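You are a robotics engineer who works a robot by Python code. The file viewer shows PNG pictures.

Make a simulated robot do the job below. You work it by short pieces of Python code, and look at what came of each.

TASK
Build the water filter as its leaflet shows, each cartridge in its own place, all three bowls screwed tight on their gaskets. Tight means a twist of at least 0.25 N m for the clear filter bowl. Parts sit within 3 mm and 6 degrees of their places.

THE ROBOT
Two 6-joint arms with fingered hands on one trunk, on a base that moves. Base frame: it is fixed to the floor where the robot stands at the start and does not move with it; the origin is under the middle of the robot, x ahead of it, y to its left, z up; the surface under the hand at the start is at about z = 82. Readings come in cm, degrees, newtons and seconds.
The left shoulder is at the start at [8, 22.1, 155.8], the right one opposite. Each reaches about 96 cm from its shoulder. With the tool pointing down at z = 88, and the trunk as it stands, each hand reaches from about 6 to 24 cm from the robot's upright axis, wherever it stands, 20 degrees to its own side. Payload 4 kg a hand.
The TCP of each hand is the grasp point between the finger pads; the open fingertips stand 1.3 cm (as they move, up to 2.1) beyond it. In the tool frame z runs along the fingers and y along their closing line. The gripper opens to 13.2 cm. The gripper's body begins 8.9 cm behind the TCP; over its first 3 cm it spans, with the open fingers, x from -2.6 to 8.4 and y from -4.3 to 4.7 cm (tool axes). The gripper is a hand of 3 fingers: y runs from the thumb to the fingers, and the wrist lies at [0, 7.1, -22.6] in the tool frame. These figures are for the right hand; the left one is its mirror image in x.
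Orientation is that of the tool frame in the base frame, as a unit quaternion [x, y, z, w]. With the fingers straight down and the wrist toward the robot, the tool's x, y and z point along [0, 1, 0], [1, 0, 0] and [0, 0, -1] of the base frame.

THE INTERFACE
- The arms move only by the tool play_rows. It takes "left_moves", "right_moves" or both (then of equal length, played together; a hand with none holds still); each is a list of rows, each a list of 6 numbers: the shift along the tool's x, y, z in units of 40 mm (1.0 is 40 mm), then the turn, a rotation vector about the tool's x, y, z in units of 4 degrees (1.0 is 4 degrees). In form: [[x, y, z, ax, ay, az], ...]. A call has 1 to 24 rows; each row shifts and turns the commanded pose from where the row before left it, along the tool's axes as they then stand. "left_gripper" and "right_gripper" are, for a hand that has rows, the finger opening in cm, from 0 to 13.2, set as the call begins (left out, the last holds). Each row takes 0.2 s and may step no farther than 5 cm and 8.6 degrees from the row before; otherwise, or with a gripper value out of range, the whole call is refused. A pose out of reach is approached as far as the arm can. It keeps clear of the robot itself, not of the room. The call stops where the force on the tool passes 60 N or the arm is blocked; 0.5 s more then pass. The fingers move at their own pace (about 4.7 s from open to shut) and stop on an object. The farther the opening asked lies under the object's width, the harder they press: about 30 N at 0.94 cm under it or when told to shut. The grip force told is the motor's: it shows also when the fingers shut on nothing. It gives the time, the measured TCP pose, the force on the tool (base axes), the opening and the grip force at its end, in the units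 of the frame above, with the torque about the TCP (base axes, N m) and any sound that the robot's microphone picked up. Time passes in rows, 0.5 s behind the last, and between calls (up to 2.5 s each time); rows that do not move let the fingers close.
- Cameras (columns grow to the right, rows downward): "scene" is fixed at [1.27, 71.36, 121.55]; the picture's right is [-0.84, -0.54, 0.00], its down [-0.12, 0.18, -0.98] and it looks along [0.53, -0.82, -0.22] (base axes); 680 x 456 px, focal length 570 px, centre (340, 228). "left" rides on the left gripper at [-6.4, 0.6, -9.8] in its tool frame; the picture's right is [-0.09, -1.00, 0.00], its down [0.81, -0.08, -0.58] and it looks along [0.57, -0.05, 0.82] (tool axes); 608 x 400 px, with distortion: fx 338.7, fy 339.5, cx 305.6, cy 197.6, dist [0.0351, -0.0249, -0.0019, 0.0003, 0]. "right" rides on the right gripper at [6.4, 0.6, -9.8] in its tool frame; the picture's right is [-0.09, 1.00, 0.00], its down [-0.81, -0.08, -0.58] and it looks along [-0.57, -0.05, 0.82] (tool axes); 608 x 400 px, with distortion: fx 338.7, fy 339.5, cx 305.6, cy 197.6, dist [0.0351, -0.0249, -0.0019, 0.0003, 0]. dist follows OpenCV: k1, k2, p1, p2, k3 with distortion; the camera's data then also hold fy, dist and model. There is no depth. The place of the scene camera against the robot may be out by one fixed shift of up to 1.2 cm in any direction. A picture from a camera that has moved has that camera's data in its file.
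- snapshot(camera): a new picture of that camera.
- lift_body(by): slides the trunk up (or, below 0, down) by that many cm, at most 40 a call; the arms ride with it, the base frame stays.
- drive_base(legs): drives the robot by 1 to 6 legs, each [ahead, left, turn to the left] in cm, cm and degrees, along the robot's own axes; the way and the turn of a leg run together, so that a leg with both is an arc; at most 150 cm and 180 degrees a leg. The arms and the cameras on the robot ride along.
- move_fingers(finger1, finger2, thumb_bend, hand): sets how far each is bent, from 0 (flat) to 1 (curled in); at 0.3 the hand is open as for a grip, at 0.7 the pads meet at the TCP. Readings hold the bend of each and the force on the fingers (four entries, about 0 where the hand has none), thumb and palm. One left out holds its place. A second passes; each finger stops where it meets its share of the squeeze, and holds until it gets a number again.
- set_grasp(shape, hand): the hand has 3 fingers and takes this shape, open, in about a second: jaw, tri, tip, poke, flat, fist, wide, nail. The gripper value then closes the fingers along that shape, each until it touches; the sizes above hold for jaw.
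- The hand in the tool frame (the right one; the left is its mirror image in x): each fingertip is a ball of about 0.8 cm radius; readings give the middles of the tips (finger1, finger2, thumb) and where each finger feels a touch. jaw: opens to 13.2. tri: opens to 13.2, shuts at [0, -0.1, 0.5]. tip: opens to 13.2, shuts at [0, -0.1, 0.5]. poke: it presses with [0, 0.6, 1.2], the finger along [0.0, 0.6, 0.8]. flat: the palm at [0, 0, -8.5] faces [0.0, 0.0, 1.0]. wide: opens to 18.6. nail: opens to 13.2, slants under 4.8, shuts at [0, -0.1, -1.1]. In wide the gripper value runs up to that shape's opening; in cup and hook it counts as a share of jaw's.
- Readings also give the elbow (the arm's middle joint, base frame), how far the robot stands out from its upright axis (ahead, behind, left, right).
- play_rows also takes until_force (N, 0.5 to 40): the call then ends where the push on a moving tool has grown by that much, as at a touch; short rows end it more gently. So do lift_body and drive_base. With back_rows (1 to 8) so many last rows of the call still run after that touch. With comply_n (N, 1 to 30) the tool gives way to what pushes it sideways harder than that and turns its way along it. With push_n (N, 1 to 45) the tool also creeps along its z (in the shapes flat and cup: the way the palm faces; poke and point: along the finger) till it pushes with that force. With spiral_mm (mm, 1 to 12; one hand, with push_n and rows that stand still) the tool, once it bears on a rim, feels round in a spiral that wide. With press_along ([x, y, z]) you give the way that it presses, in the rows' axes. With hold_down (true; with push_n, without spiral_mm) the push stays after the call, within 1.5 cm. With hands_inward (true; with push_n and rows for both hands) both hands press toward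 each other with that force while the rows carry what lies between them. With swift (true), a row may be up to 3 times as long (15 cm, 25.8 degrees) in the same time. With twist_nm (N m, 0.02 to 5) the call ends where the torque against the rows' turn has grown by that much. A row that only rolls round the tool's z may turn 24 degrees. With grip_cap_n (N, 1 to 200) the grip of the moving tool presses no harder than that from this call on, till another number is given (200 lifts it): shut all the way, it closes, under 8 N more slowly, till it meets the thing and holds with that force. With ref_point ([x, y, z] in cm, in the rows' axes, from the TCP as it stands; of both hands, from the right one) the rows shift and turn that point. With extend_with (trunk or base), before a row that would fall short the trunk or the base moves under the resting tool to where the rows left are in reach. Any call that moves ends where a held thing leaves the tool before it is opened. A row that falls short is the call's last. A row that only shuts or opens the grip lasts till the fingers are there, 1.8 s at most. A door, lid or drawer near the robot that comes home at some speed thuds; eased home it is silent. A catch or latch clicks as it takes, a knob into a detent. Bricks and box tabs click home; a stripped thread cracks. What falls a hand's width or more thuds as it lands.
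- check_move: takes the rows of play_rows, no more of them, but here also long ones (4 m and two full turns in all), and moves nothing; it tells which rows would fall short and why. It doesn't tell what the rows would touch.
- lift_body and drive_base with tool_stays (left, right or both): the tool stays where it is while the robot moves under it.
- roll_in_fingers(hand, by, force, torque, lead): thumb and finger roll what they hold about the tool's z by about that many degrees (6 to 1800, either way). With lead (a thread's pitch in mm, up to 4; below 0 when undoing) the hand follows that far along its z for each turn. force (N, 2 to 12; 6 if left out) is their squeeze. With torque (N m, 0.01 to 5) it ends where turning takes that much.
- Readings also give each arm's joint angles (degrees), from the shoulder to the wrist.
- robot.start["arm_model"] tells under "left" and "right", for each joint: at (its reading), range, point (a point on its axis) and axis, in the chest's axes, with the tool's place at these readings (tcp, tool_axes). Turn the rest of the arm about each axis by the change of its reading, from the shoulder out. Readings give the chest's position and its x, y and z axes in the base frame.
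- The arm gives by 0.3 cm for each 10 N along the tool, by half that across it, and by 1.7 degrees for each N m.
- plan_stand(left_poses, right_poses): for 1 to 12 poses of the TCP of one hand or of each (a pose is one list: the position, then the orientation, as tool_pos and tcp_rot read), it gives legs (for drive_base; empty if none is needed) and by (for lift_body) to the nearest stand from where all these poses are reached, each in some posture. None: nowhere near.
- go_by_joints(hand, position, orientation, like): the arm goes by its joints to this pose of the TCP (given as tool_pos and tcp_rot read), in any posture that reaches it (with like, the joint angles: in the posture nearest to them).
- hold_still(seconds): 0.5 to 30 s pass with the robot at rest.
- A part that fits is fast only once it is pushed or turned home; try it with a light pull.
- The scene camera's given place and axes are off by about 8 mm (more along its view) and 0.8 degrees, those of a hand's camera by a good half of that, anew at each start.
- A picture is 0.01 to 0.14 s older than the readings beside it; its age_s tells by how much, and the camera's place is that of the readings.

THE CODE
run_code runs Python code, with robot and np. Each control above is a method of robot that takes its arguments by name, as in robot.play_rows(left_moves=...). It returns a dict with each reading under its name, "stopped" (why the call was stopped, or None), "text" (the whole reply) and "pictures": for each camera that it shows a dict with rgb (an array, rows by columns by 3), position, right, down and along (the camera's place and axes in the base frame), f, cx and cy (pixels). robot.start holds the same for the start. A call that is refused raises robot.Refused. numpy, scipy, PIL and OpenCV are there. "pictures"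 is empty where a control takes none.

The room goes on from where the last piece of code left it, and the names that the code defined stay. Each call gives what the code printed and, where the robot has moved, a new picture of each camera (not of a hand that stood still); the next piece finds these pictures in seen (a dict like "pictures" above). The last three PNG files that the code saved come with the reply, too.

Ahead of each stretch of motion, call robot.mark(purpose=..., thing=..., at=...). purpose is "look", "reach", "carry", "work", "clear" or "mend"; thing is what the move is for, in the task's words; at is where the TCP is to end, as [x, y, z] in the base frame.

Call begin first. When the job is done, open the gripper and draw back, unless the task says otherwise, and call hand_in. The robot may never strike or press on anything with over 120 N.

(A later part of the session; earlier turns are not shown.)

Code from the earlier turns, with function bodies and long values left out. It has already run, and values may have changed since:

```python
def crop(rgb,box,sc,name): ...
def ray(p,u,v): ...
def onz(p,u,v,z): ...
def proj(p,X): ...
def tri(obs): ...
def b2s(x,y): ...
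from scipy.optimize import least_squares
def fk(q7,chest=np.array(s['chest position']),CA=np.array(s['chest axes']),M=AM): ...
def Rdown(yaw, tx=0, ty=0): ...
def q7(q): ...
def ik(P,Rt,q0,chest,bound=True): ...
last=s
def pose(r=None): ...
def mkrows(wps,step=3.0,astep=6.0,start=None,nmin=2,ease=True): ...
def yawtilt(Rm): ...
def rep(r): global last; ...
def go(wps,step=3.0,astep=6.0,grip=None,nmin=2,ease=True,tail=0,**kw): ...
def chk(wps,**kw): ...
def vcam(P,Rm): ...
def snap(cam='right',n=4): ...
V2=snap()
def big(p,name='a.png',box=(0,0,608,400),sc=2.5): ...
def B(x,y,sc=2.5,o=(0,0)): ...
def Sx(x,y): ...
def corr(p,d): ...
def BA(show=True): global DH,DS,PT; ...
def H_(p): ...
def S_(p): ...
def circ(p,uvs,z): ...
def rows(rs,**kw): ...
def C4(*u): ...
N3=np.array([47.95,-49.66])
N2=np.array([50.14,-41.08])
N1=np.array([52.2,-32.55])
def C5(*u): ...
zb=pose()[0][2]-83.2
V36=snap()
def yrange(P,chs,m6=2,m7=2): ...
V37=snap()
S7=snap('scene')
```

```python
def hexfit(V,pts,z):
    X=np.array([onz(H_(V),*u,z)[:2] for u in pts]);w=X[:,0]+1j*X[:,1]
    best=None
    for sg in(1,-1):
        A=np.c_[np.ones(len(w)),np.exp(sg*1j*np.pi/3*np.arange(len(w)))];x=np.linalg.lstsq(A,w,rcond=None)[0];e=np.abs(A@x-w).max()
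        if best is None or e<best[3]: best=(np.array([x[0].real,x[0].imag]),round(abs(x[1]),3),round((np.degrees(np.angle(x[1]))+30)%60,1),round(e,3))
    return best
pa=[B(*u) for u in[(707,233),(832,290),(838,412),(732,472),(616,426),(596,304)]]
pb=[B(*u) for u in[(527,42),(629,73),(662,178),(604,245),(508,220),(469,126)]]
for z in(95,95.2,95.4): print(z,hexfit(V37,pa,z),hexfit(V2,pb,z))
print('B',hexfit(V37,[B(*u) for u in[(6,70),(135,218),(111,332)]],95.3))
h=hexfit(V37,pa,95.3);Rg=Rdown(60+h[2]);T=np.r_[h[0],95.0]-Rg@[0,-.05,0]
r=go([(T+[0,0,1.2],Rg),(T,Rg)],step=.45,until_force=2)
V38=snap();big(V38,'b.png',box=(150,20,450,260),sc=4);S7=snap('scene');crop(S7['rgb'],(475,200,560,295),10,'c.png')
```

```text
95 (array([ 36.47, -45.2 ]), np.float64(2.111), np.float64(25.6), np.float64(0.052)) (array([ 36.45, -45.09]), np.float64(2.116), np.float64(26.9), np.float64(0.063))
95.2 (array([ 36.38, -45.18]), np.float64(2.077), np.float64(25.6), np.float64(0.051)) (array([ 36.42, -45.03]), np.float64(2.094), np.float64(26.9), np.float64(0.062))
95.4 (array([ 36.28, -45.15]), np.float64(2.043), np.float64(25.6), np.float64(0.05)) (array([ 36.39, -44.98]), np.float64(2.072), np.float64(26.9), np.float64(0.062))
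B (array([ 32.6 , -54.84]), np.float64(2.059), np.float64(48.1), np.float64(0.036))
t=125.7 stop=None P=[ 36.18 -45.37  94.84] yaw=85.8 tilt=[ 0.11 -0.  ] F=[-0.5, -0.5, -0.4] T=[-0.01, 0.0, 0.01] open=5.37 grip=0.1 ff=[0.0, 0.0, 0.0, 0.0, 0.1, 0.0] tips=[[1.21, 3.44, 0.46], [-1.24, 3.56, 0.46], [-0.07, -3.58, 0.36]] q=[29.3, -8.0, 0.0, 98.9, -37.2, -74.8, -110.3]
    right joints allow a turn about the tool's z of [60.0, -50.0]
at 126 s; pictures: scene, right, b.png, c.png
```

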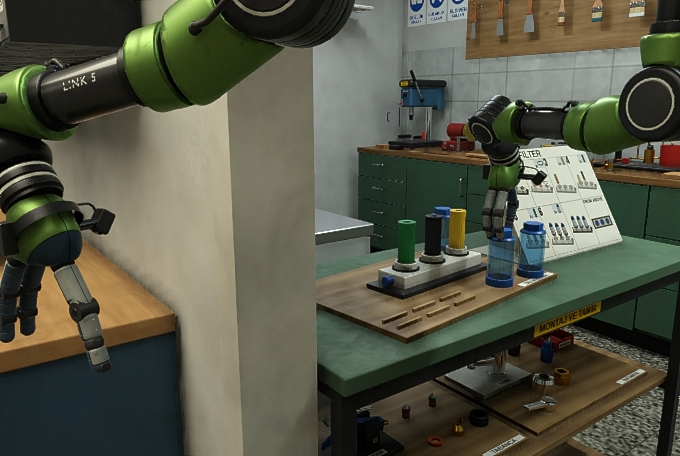

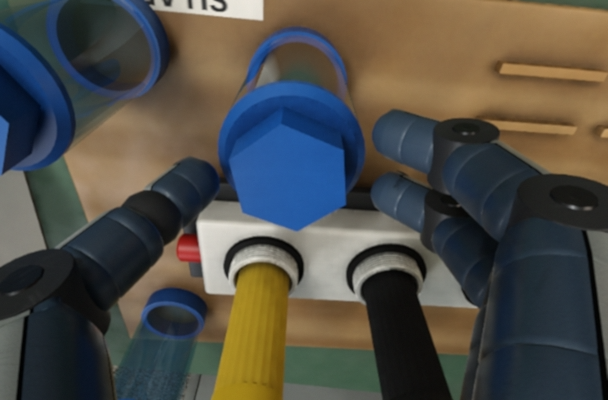

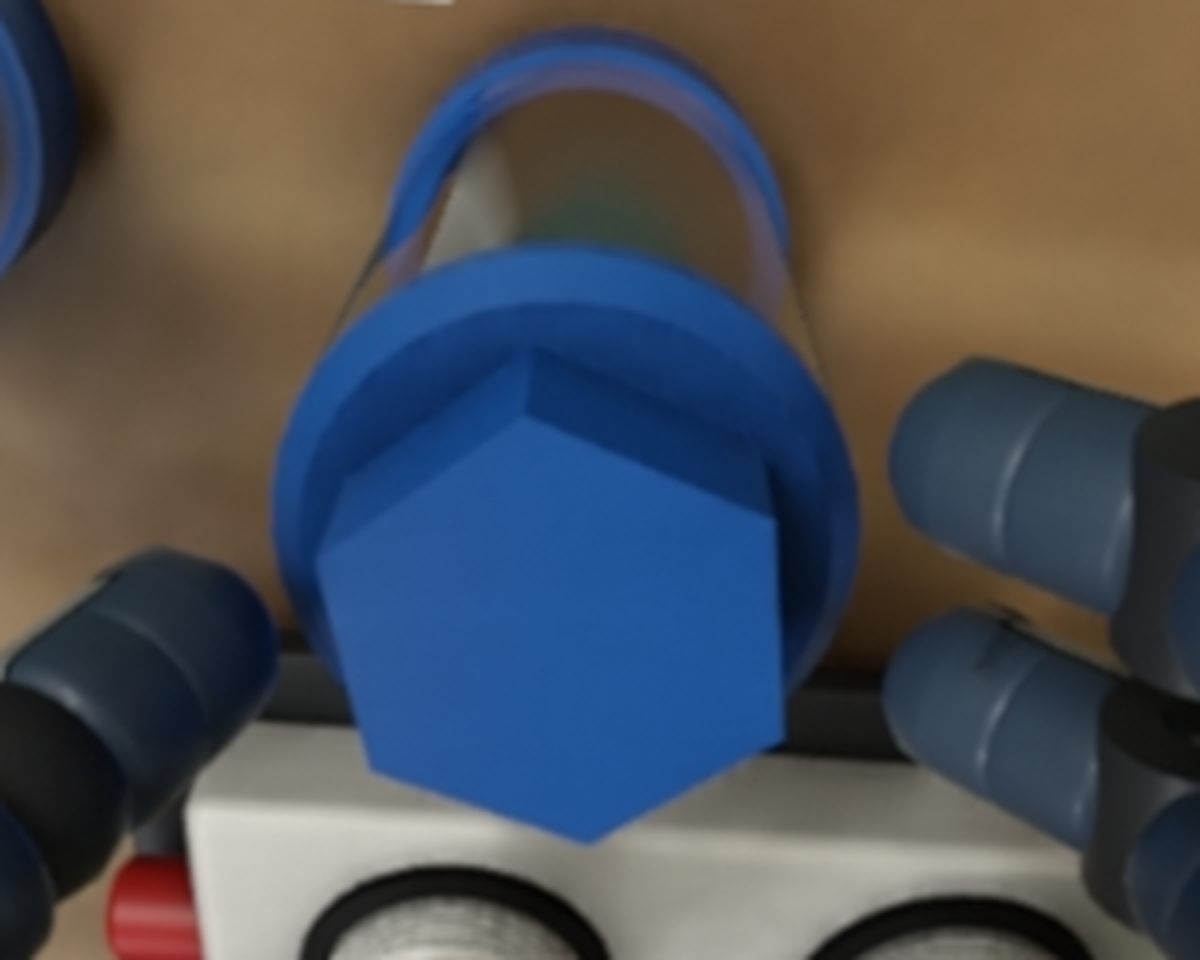

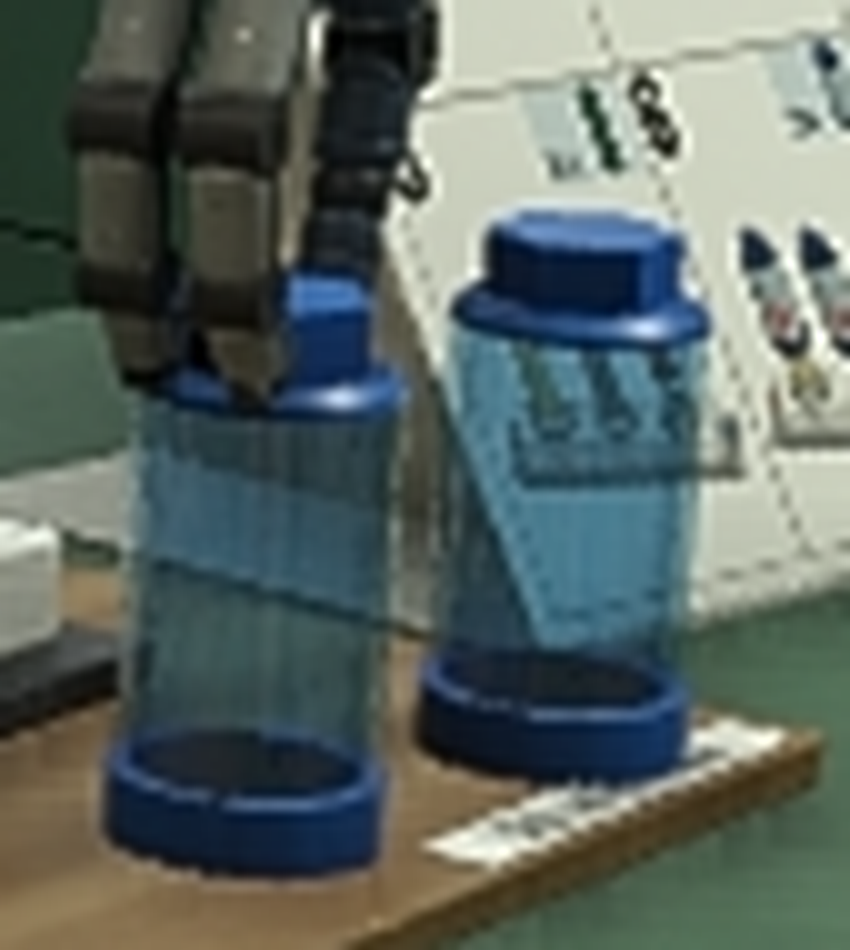

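```python
def D4(*u): return B(*u,4,(150,20))
h=hexfit(V38,[D4(*u) for u in[(524,414),(775,520),(785,738),(590,846),(370,769),(317,562)]],95.22);P,Rm=pose();d=Rm.T@(np.r_[h[0],95.22]-P);print(h,d)
v=onz(H_(V38),*D4(524,414),95.22)
print([(z,np.linalg.norm((onz(H_(V38),*D4(534,346),z)-v)[:2]).round(2)) for z in(93.4,93.6,93.8,94)])
r=rows([[np.clip(d[0],-.3,.3),np.clip(d[1]+.05,-.3,.3),-.15]]+[[0,0,0]]*6,grip=2.3,grip_cap_n=15)
V39=snap();big(V39,'b.png',box=(150,20,450,260),sc=4);S7=snap('scene');crop(S7['rgb'],(475,200,560,295),10,'c.png');P39=pose()
```

```text
(array([ 36.37, -45.25]), np.float64(2.074), np.float64(26.4), np.float64(0.019)) [-0.19  0.13 -0.38]
[(93.4, np.float64(0.16)), (93.6, np.float64(0.08)), (93.8, np.float64(0.01)), (94, np.float64(0.07))]
t=127.2 stop=None P=[ 36.47 -44.95  95.03] yaw=85.8 tilt=[ 0.11 -0.  ] F=[0.3, 0.4, 0.5] T=[0.05, -0.03, 0.0] open=3.38 grip=15.3 ff=[6.4, 6.5, 0.0, 0.0, 12.8, 0.0] tips=[[1.19, 2.49, 0.5], [-1.17, 2.32, 0.48], [-0.06, -2.36, 0.31]] q=[28.8, -8.0, 0.0, 99.1, -37.2, -75.2, -110.0]
    left_mean force [-0.08, -0.13, 0.21]
    right_mean force [-0.16, 0.2, 0.16]
    right_touch [[1.05, 2.01, 0.71], [-0.84, 1.95, 0.71], [-0.03, -1.92, 0.43]]
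    right joints allow a turn about the tool's z of [60.0, -50.0]
at 127 s; pictures: scene, right, b.png, c.png
```

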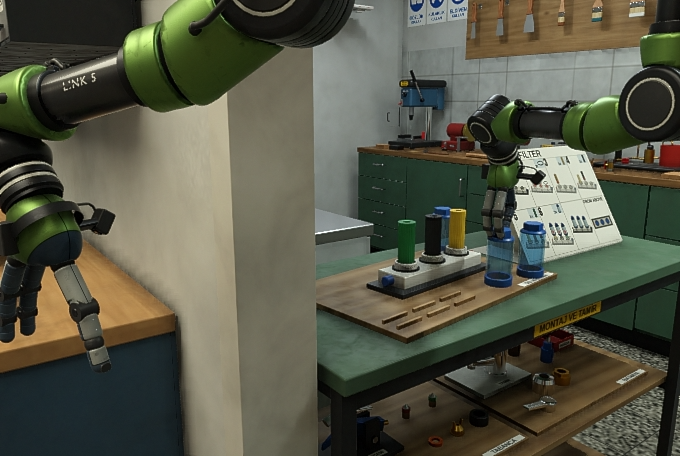

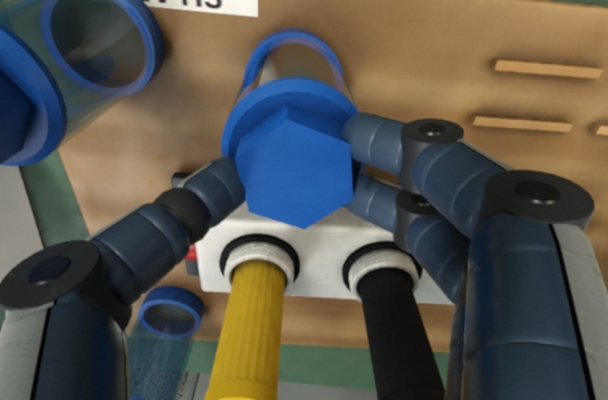

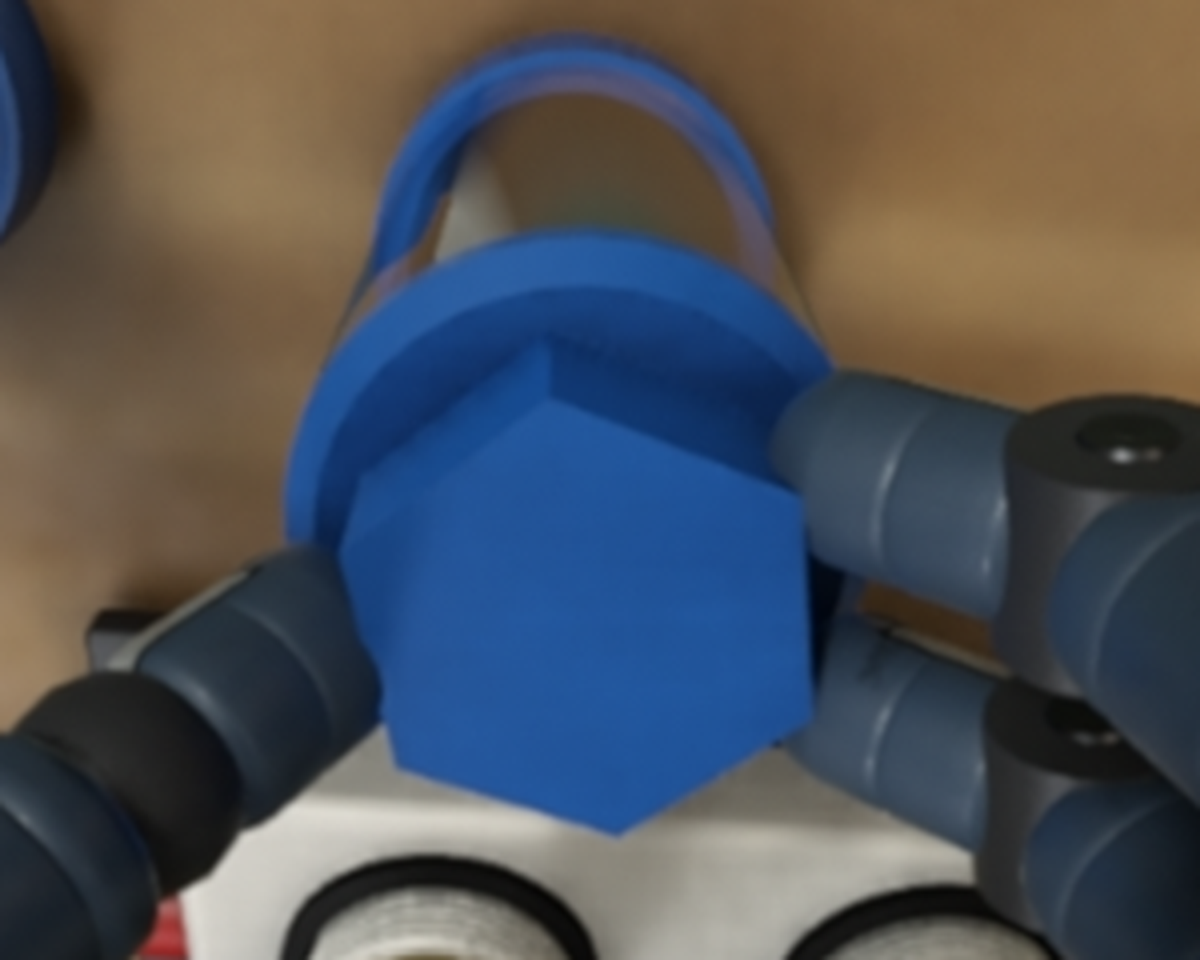

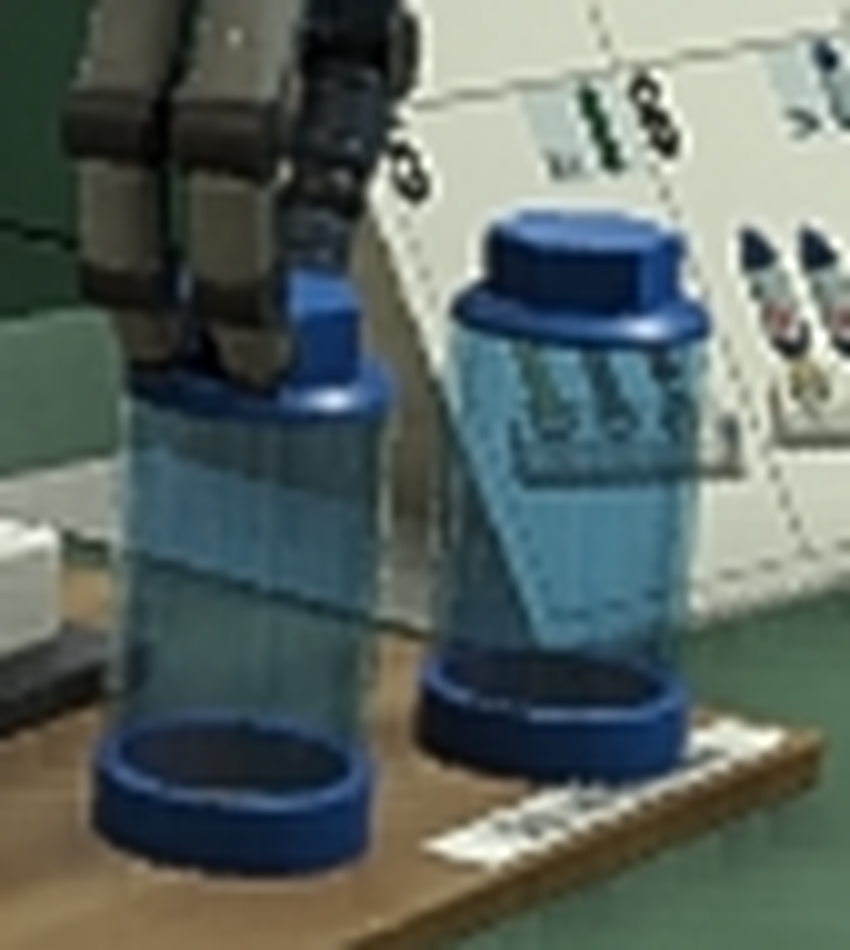

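```python
robot.mark(purpose="carry",thing="clear filter bowl",at=[52.25,-32.5,100.4])
r=go([((36.8,-44.6,100),Rdown(88)),((42,-39.5,109.8),Rdown(113)),((48,-34.8,111.2),Rdown(136)),((52.25,-32.5,110.5),Rdown(150))],step=2.4)
V40=snap();big(V40,'b.png',box=(150,0,450,260),sc=4);S7=snap('scene');crop(S7['rgb'],(365,140,455,280),7,'c.png')
```

```text
t=131.2 stop=None P=[ 52.31 -32.4  110.55] yaw=149.8 tilt=[0.1  0.06] F=[0.6, -0.1, -1.0] T=[-0.02, 0.0, 0.0] open=3.38 grip=14.9 ff=[6.1, 5.8, 0.0, 0.1, 11.7, 0.0] tips=[[1.16, 2.4, 0.53], [-1.17, 2.32, 0.48], [-0.06, -2.36, 0.31]] q=[10.2, 3.7, 0.0, 113.0, -13.0, -78.5, -161.8]
    right_touch [[1.09, 1.96, 0.56], [-0.82, 1.97, 0.63], [-0.01, -1.79, 0.42]]
    right joints allow a turn about the tool's z of [70.0, -10.0]
at 131 s; pictures: scene, right, b.png, c.png
```

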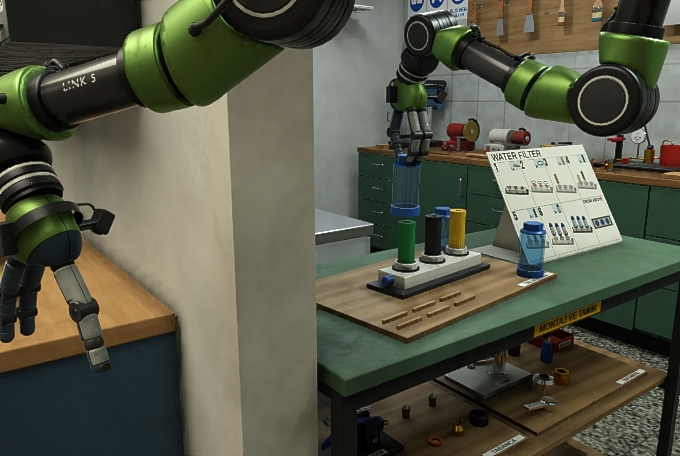

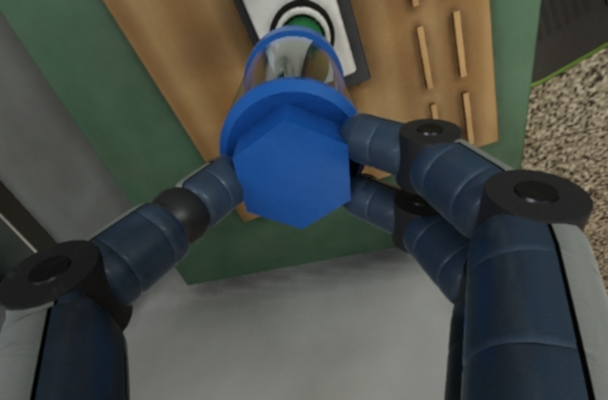

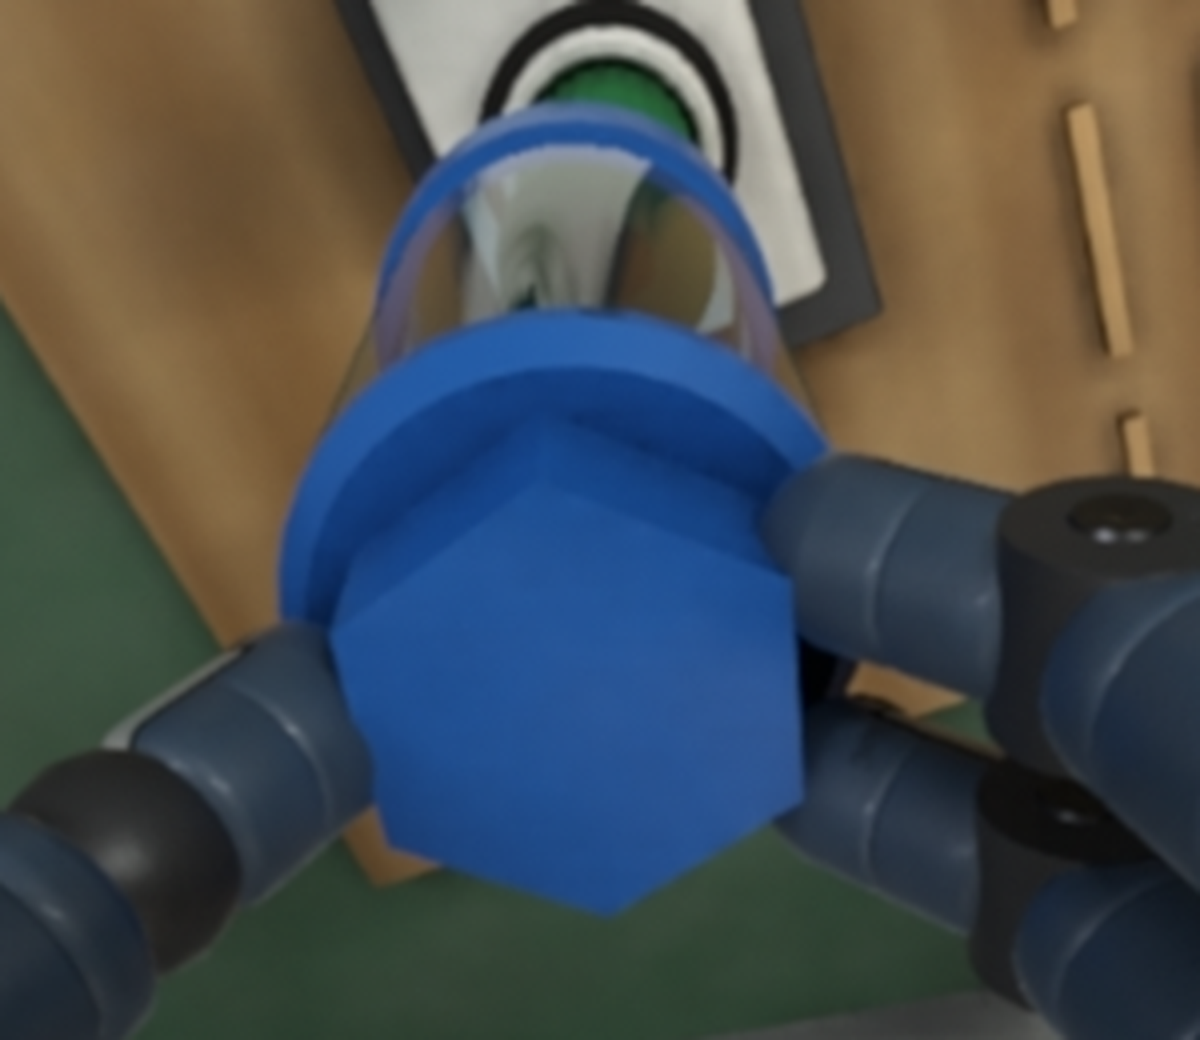

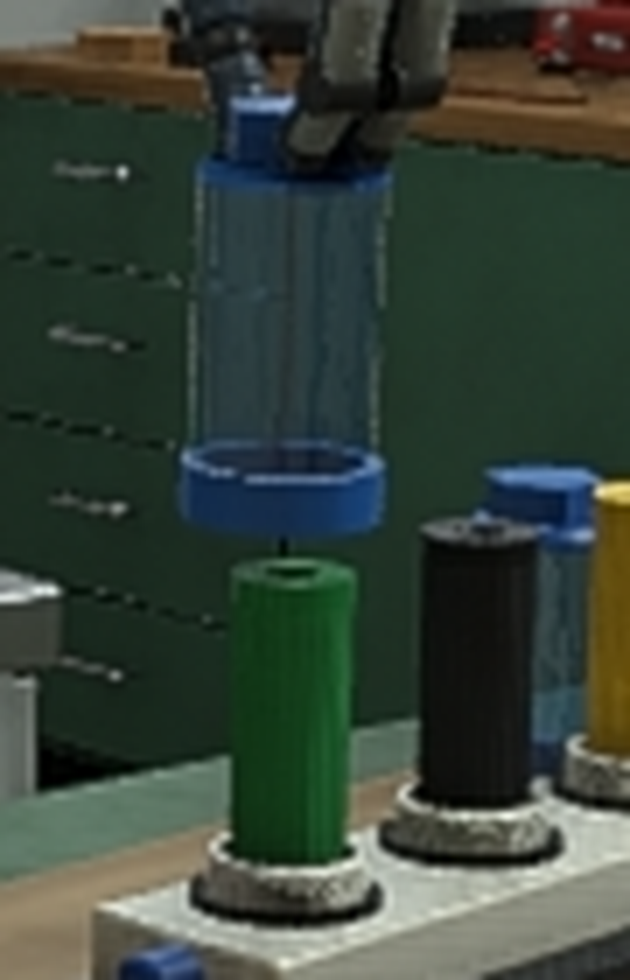

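```python
from scipy.ndimage import map_coordinates, gaussian_filter1d
TC=H_(vcam(np.zeros(3),np.eye(3)))
def arcfit(V,z,rad,c0=(0,0),ang=(-72,72),w=.7,mode='blue',free=False,cam=None):
    cam=cam or TC
    im=V['rgb'].astype(float)
    F=im[...,2]-.5*(im[...,0]+im[...,1]) if mode=='blue' else (-im.mean(2) if mode=='dark' else im.mean(2))
    c=np.array(c0,float);A=np.radians(np.linspace(*ang,40))
    for it in range(3):
        rs=np.linspace(rad-w,rad+w,81);pts=[]
        for a in A:
            X=np.c_[c[0]+rs*np.cos(a),c[1]+rs*np.sin(a),np.full(81,z)];uv=proj(cam,X)
            g=gaussian_filter1d(map_coordinates(F,[uv[:,1],uv[:,0]],order=1,mode='nearest'),2,order=1)
            pts.append(X[np.argmin(g),:2])
        pts=np.array(pts)
        o=least_squares(lambda x:np.linalg.norm(pts-x[:2],axis=1)-(x[2] if free else rad),np.r_[c,rad],loss='cauchy',f_scale=.03)
        c=o.x[:2];w=.25
        if free: rad=o.x[2]
    return c,round(rad,3),round(np.median(np.abs(o.fun)),3)
print('V38 shoulder',arcfit(V38,94.84-93.45,2.72,(-.19,.13),free=True),'foot',arcfit(V38,94.84-83.2,2.95,(-.19,.13),free=True))
print('V38 shoulder',arcfit(V38,94.84-93.45,2.72,(-.19,.13)),'foot',arcfit(V38,94.84-83.2,2.95,(-.19,.13)))
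print('V40 shoulder',arcfit(V40,1.5,2.72,ang=(-72,45)),'foot',arcfit(V40,11.75,2.95))
def E4(*u): return B(*u,4,(150,0))
P,Rm=pose()
for dz in(.2,.3,.4):
    h=hexfit(V40,[E4(*u) for u in[(543,476),(793,578),(803,801),(608,918),(389,845),(331,635)]],P[2]+dz);print(h,Rm.T@(np.r_[h[0],P[2]+dz]-P))
```

```text
V38 shoulder (array([0.23, 0.2 ]), np.float64(2.572), np.float64(0.009)) foot (array([-0.04,  0.15]), np.float64(2.836), np.float64(0.025))
V38 shoulder (array([0.07, 0.24]), 2.72, np.float64(0.024)) foot (array([-0.17,  0.12]), 2.95, np.float64(0.039))
V40 shoulder (array([0.15, 0.34]), 2.72, np.float64(0.012)) foot (array([-0.07, -0.04]), 2.95, np.float64(0.025))
(array([ 52.23, -32.42]), np.float64(2.103), np.float64(31.5), np.float64(0.046)) [ 0.05  0.06 -0.2 ]
(array([ 52.19, -32.47]), np.float64(2.081), np.float64(31.5), np.float64(0.045)) [ 0.12  0.07 -0.3 ]
(array([ 52.15, -32.51]), np.float64(2.059), np.float64(31.5), np.float64(0.045)) [ 0.18  0.08 -0.4 ]
at 131 s; pictures: none, as the robot has not moved
```

```python
print('gasket',arcfit(V40,P[2]-87.3,2.95,w=.5,mode='dark',ang=(-60,60)))
r=rows([[.1,.12,.5,-.6,.6,0],[0,0,.7]]+[[0,0,1]]*7+[[0,0,.7],[0,0,.5]],until_force=4)
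V41=snap();big(V41,'b.png',box=(200,0,400,130),sc=6);S7=snap('scene');crop(S7['rgb'],(372,185,442,285),10,'c.png')
P,Rm=pose();print('foot',arcfit(V41,11.75,2.85),arcfit(V41,11.75,2.85,free=True))
```

```text
gasket (array([0.08, 0.39]), 2.95, np.float64(0.019))
t=135.4 stop=None P=[ 52.12 -32.49 101.2 ] yaw=149.7 tilt=[-0.46  0.8 ] F=[0.7, 0.3, -0.6] T=[0.03, -0.02, 0.01] open=3.38 grip=15.0 ff=[6.2, 5.7, 0.0, 0.0, 11.8, 0.0] tips=[[1.16, 2.4, 0.53], [-1.17, 2.32, 0.48], [-0.06, -2.36, 0.31]] q=[10.1, 0.7, 0.0, 100.3, -14.8, -64.0, -158.1]
    right_touch [[1.06, 1.86, 0.62], [-0.84, 1.98, 0.66], [-0.05, -1.8, 0.35]]
    right joints allow a turn about the tool's z of [90.0, -10.0]
foot (array([0.03, 0.02]), 2.85, np.float64(0.022)) (array([0.11, 0.05]), np.float64(2.781), np.float64(0.016))
at 135 s; pictures: scene, right, b.png, c.png
```

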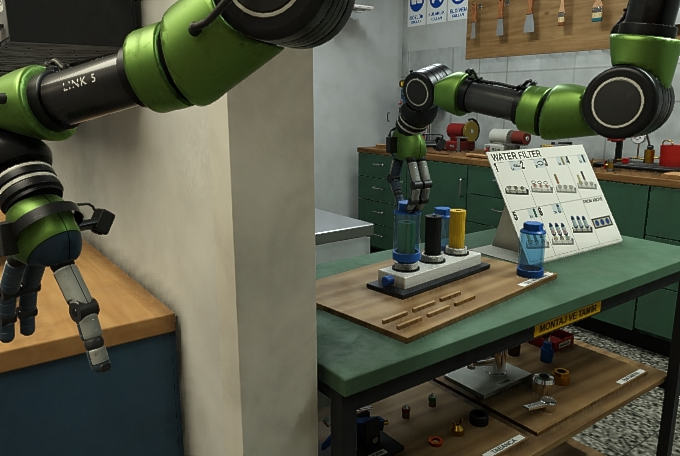

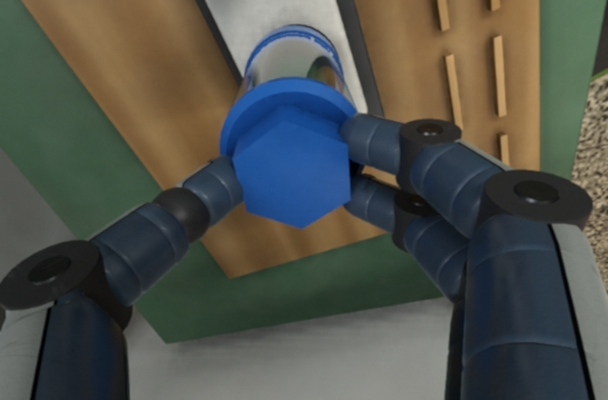

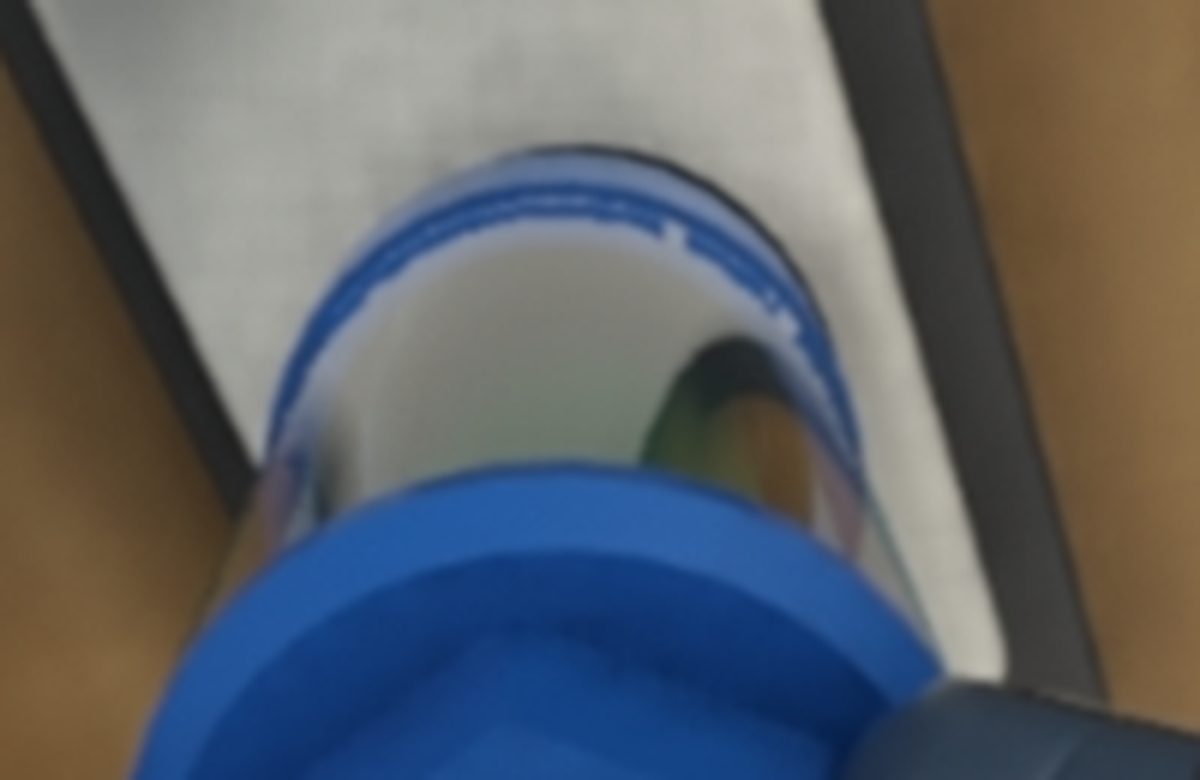

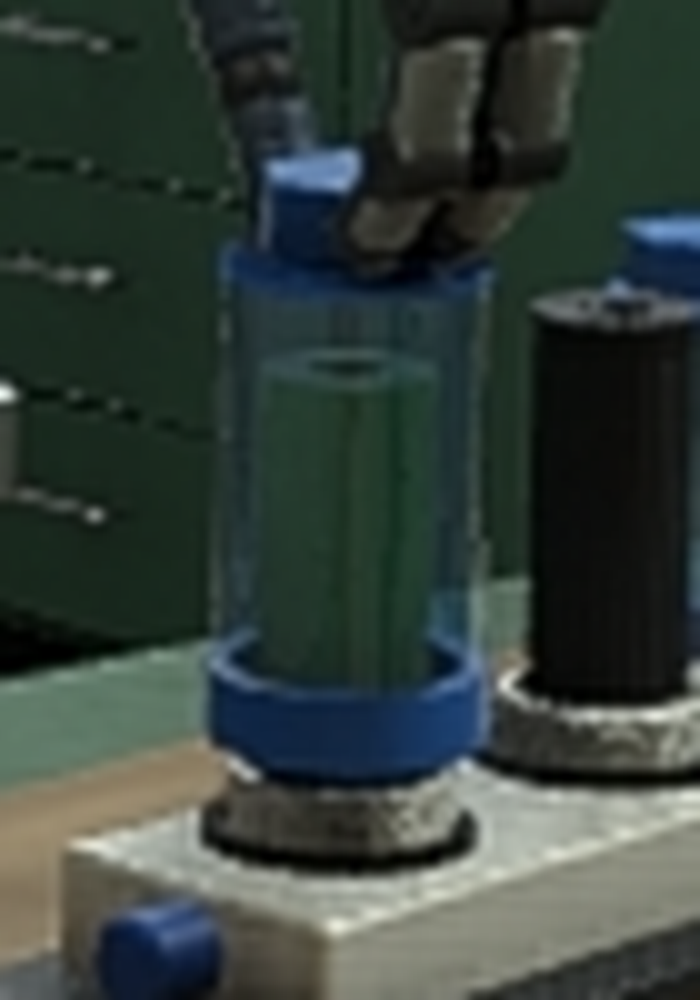

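```python
X=np.array([onz(TC,*B(*u,6,(200,0)),13.85)[:2] for u in[(520,152),(580,143),(650,156),(710,185),(760,227),(800,280),(825,330)]])
o=least_squares(lambda c:np.linalg.norm(X-c,axis=1)-2.95,[0,0]);print(o.x,o.fun)
r=rows([[-.13,.09,.1]]*2+[[0,0,.15]]*10,until_force=3)
V42=snap();big(V42,'b.png',box=(200,0,400,130),sc=6);S7=snap('scene');crop(S7['rgb'],(372,185,442,285),10,'c.png')
```

```text
[-0.32  0.  ] [-0.02  0.02  0.01  0.   -0.01 -0.01  0.  ]
t=138.0 stop=stopped in row 11 (right hand): the force on the tool changed by as much as was asked; the commanded pose now lies on the row's line, as far along as the tool got P=[ 52.08 -32.39 100.04] yaw=149.7 tilt=[-0.46  0.8 ] F=[1.7, -2.7, -1.5] T=[0.0, -0.03, -0.03] open=3.29 grip=15.0 ff=[5.3, 5.2, 0.0, 0.1, 13.4, 0.1] tips=[[1.16, 2.15, 0.49], [-1.24, 2.28, 0.45], [-0.06, -2.51, 0.43]] q=[9.9, 0.4, 0.0, 98.7, -15.3, -62.2, -157.3]
    right_touch [[1.08, 1.71, 0.43], [-0.82, 1.83, 0.44], [-0.04, -1.88, 0.35]]
    right joints allow a turn about the tool's z of [100.0, -10.0]
    stopped in row 11 (right hand) the force on the tool changed by as much as was asked; the commanded pose now lies on the row's line, as far along as the tool got
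at 138 s; pictures: scene, right, b.png, c.png
```

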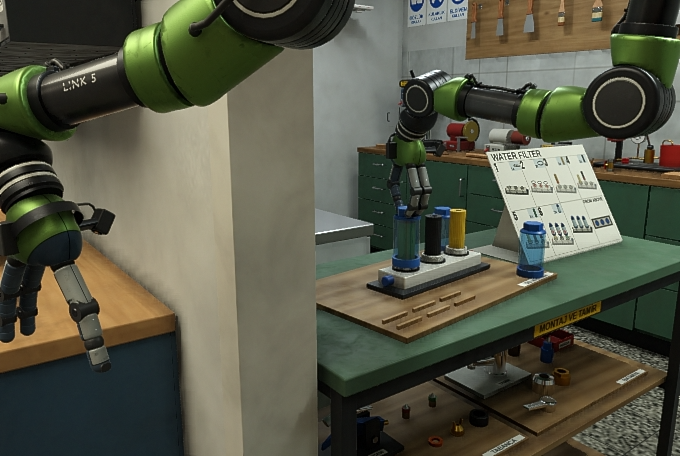

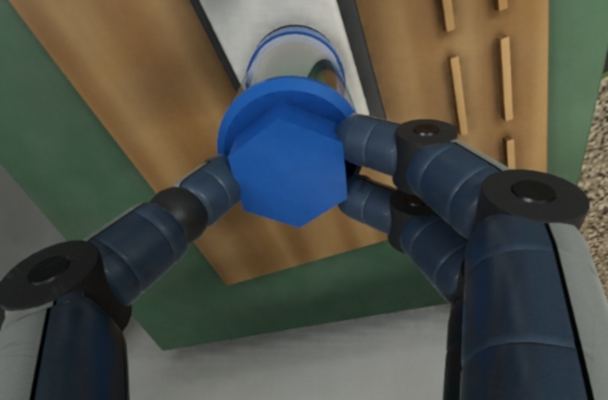

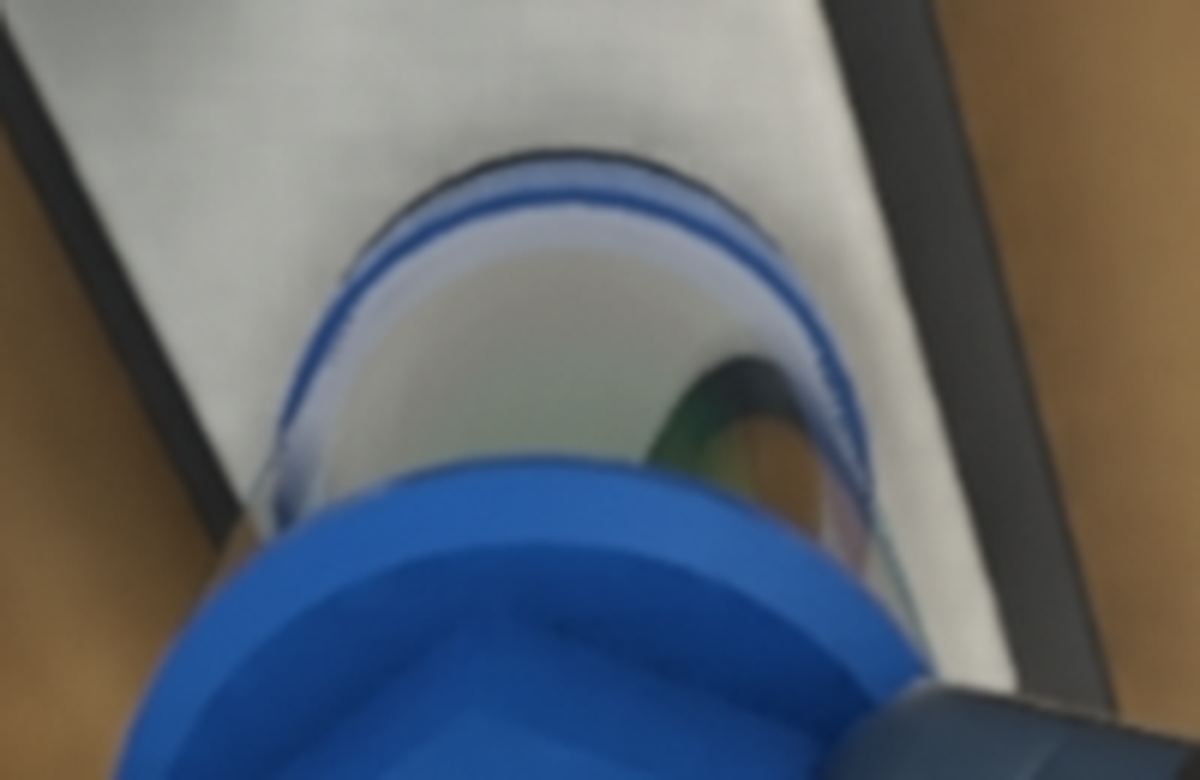

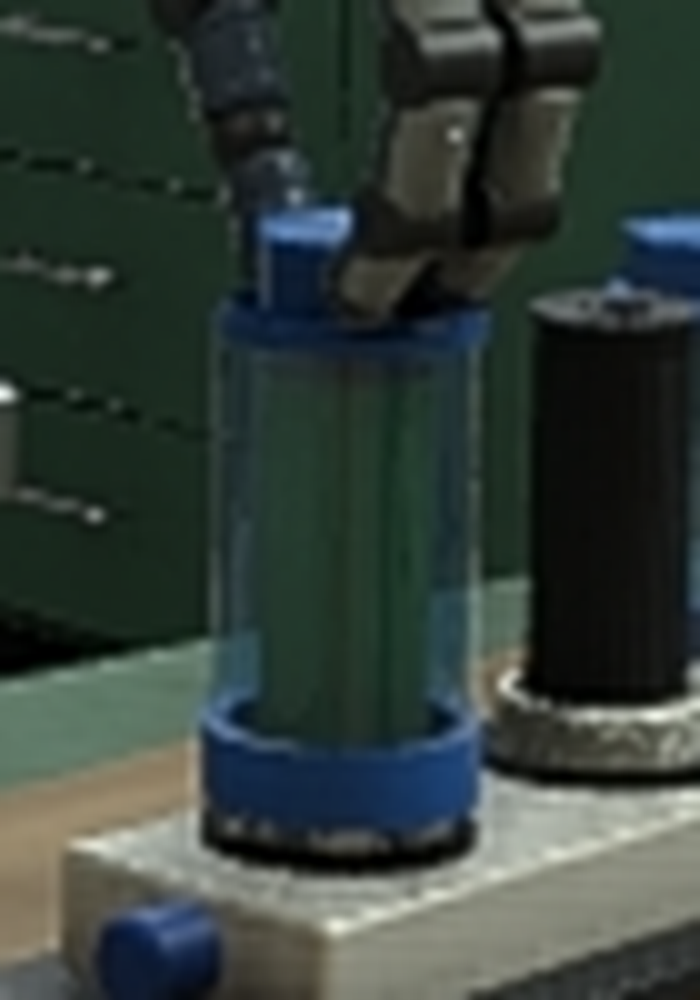

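```python
robot.mark(purpose="work",thing="clear filter bowl",at=[52.2,-32.55,99.3])
r=rows([[.04,-.08,.03,.2,-.35,0]]*2+[[0,0,0]]*3,push_n=2.5,grip_cap_n=11)
S7=snap('scene');crop(S7['rgb'],(372,185,442,285),10,'c.png')
```

```text
t=139.1 stop=None P=[ 52.11 -32.44 100.  ] yaw=149.6 tilt=[-0.16  0.04] F=[0.6, 0.4, 1.8] T=[-0.01, 0.02, 0.05] open=3.39 grip=11.2 ff=[6.8, 4.2, 0.0, 0.0, 9.8, 0.0] tips=[[1.23, 2.38, 0.42], [-1.2, 2.28, 0.39], [-0.06, -2.51, 0.43]] q=[10.4, 0.3, 0.0, 98.7, -14.3, -61.6, -157.6]
    left_mean force [0.01, 0.29, 0.1]
    right_mean force [1.43, 0.45, 3.18]
    right_touch [[1.12, 1.83, 0.58], [-0.84, 1.87, 0.4], [0.07, -1.88, 0.4]]
    right joints allow a turn about the tool's z of [100.0, -10.0]
at 139 s; pictures: scene, c.png
```

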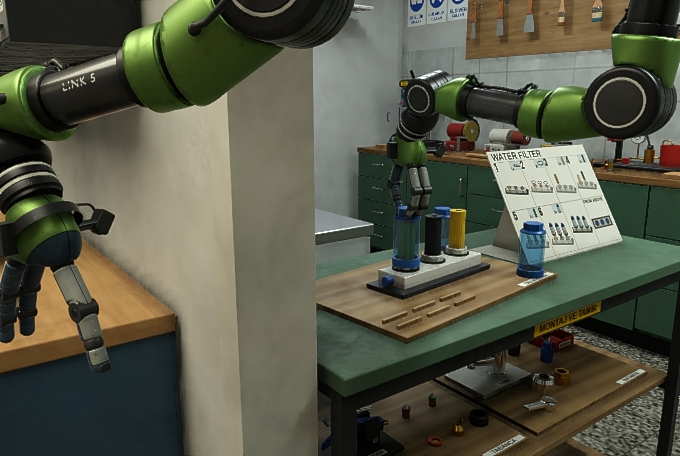

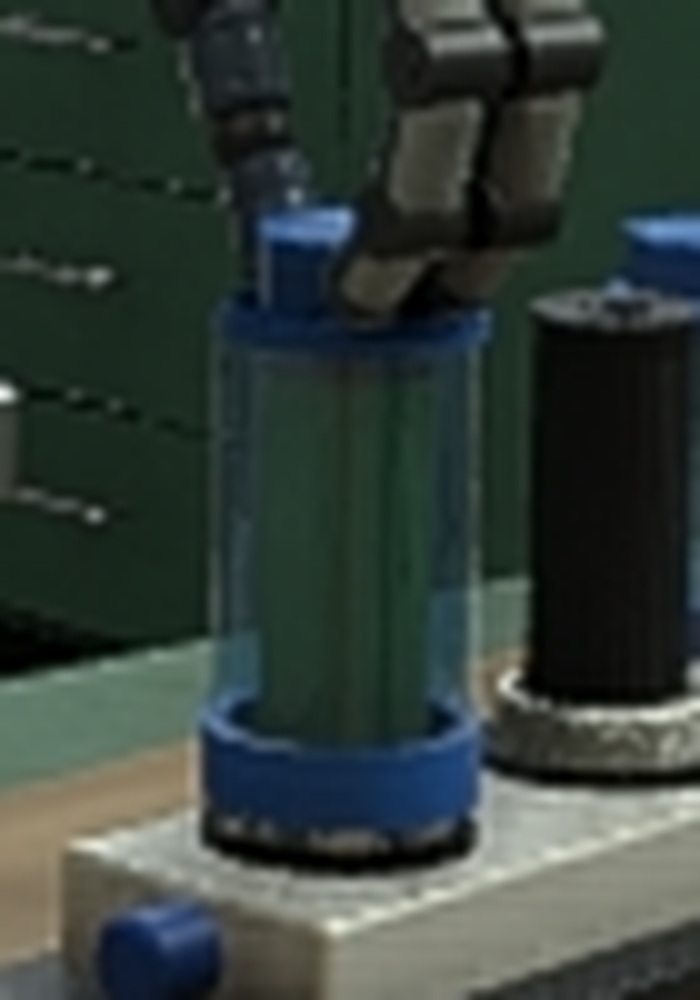

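```python
r=rows([[0,0,0,0,0,a] for a in(6,10,12,12,12,12,12,10,6)],push_n=2.5,twist_nm=.2)
V43=snap();big(V43,'b.png',box=(150,0,450,260),sc=3);S7=snap('scene');crop(S7['rgb'],(372,185,442,285),10,'c.png')
```

```text
t=141.5 stop=None P=[ 52.23 -32.68  99.91] yaw=57.6 tilt=[ 0.16 -0.28] F=[4.3, -3.1, 2.5] T=[0.05, 0.01, 0.06] open=3.39 grip=11.4 ff=[6.8, 4.7, 0.1, 0.0, 9.9, 0.0] tips=[[1.23, 2.38, 0.42], [-1.2, 2.28, 0.39], [-0.06, -2.51, 0.43]] q=[5.4, 14.9, 0.0, 80.5, -38.1, -110.8, -72.0]
    right_touch [[1.1, 1.79, 0.67], [-0.78, 1.77, 0.43], [0.0, -1.83, 0.42]]
    right joints allow a turn about the tool's z of [0.0, -100.0]
at 142 s; pictures: scene, right, b.png, c.png
```

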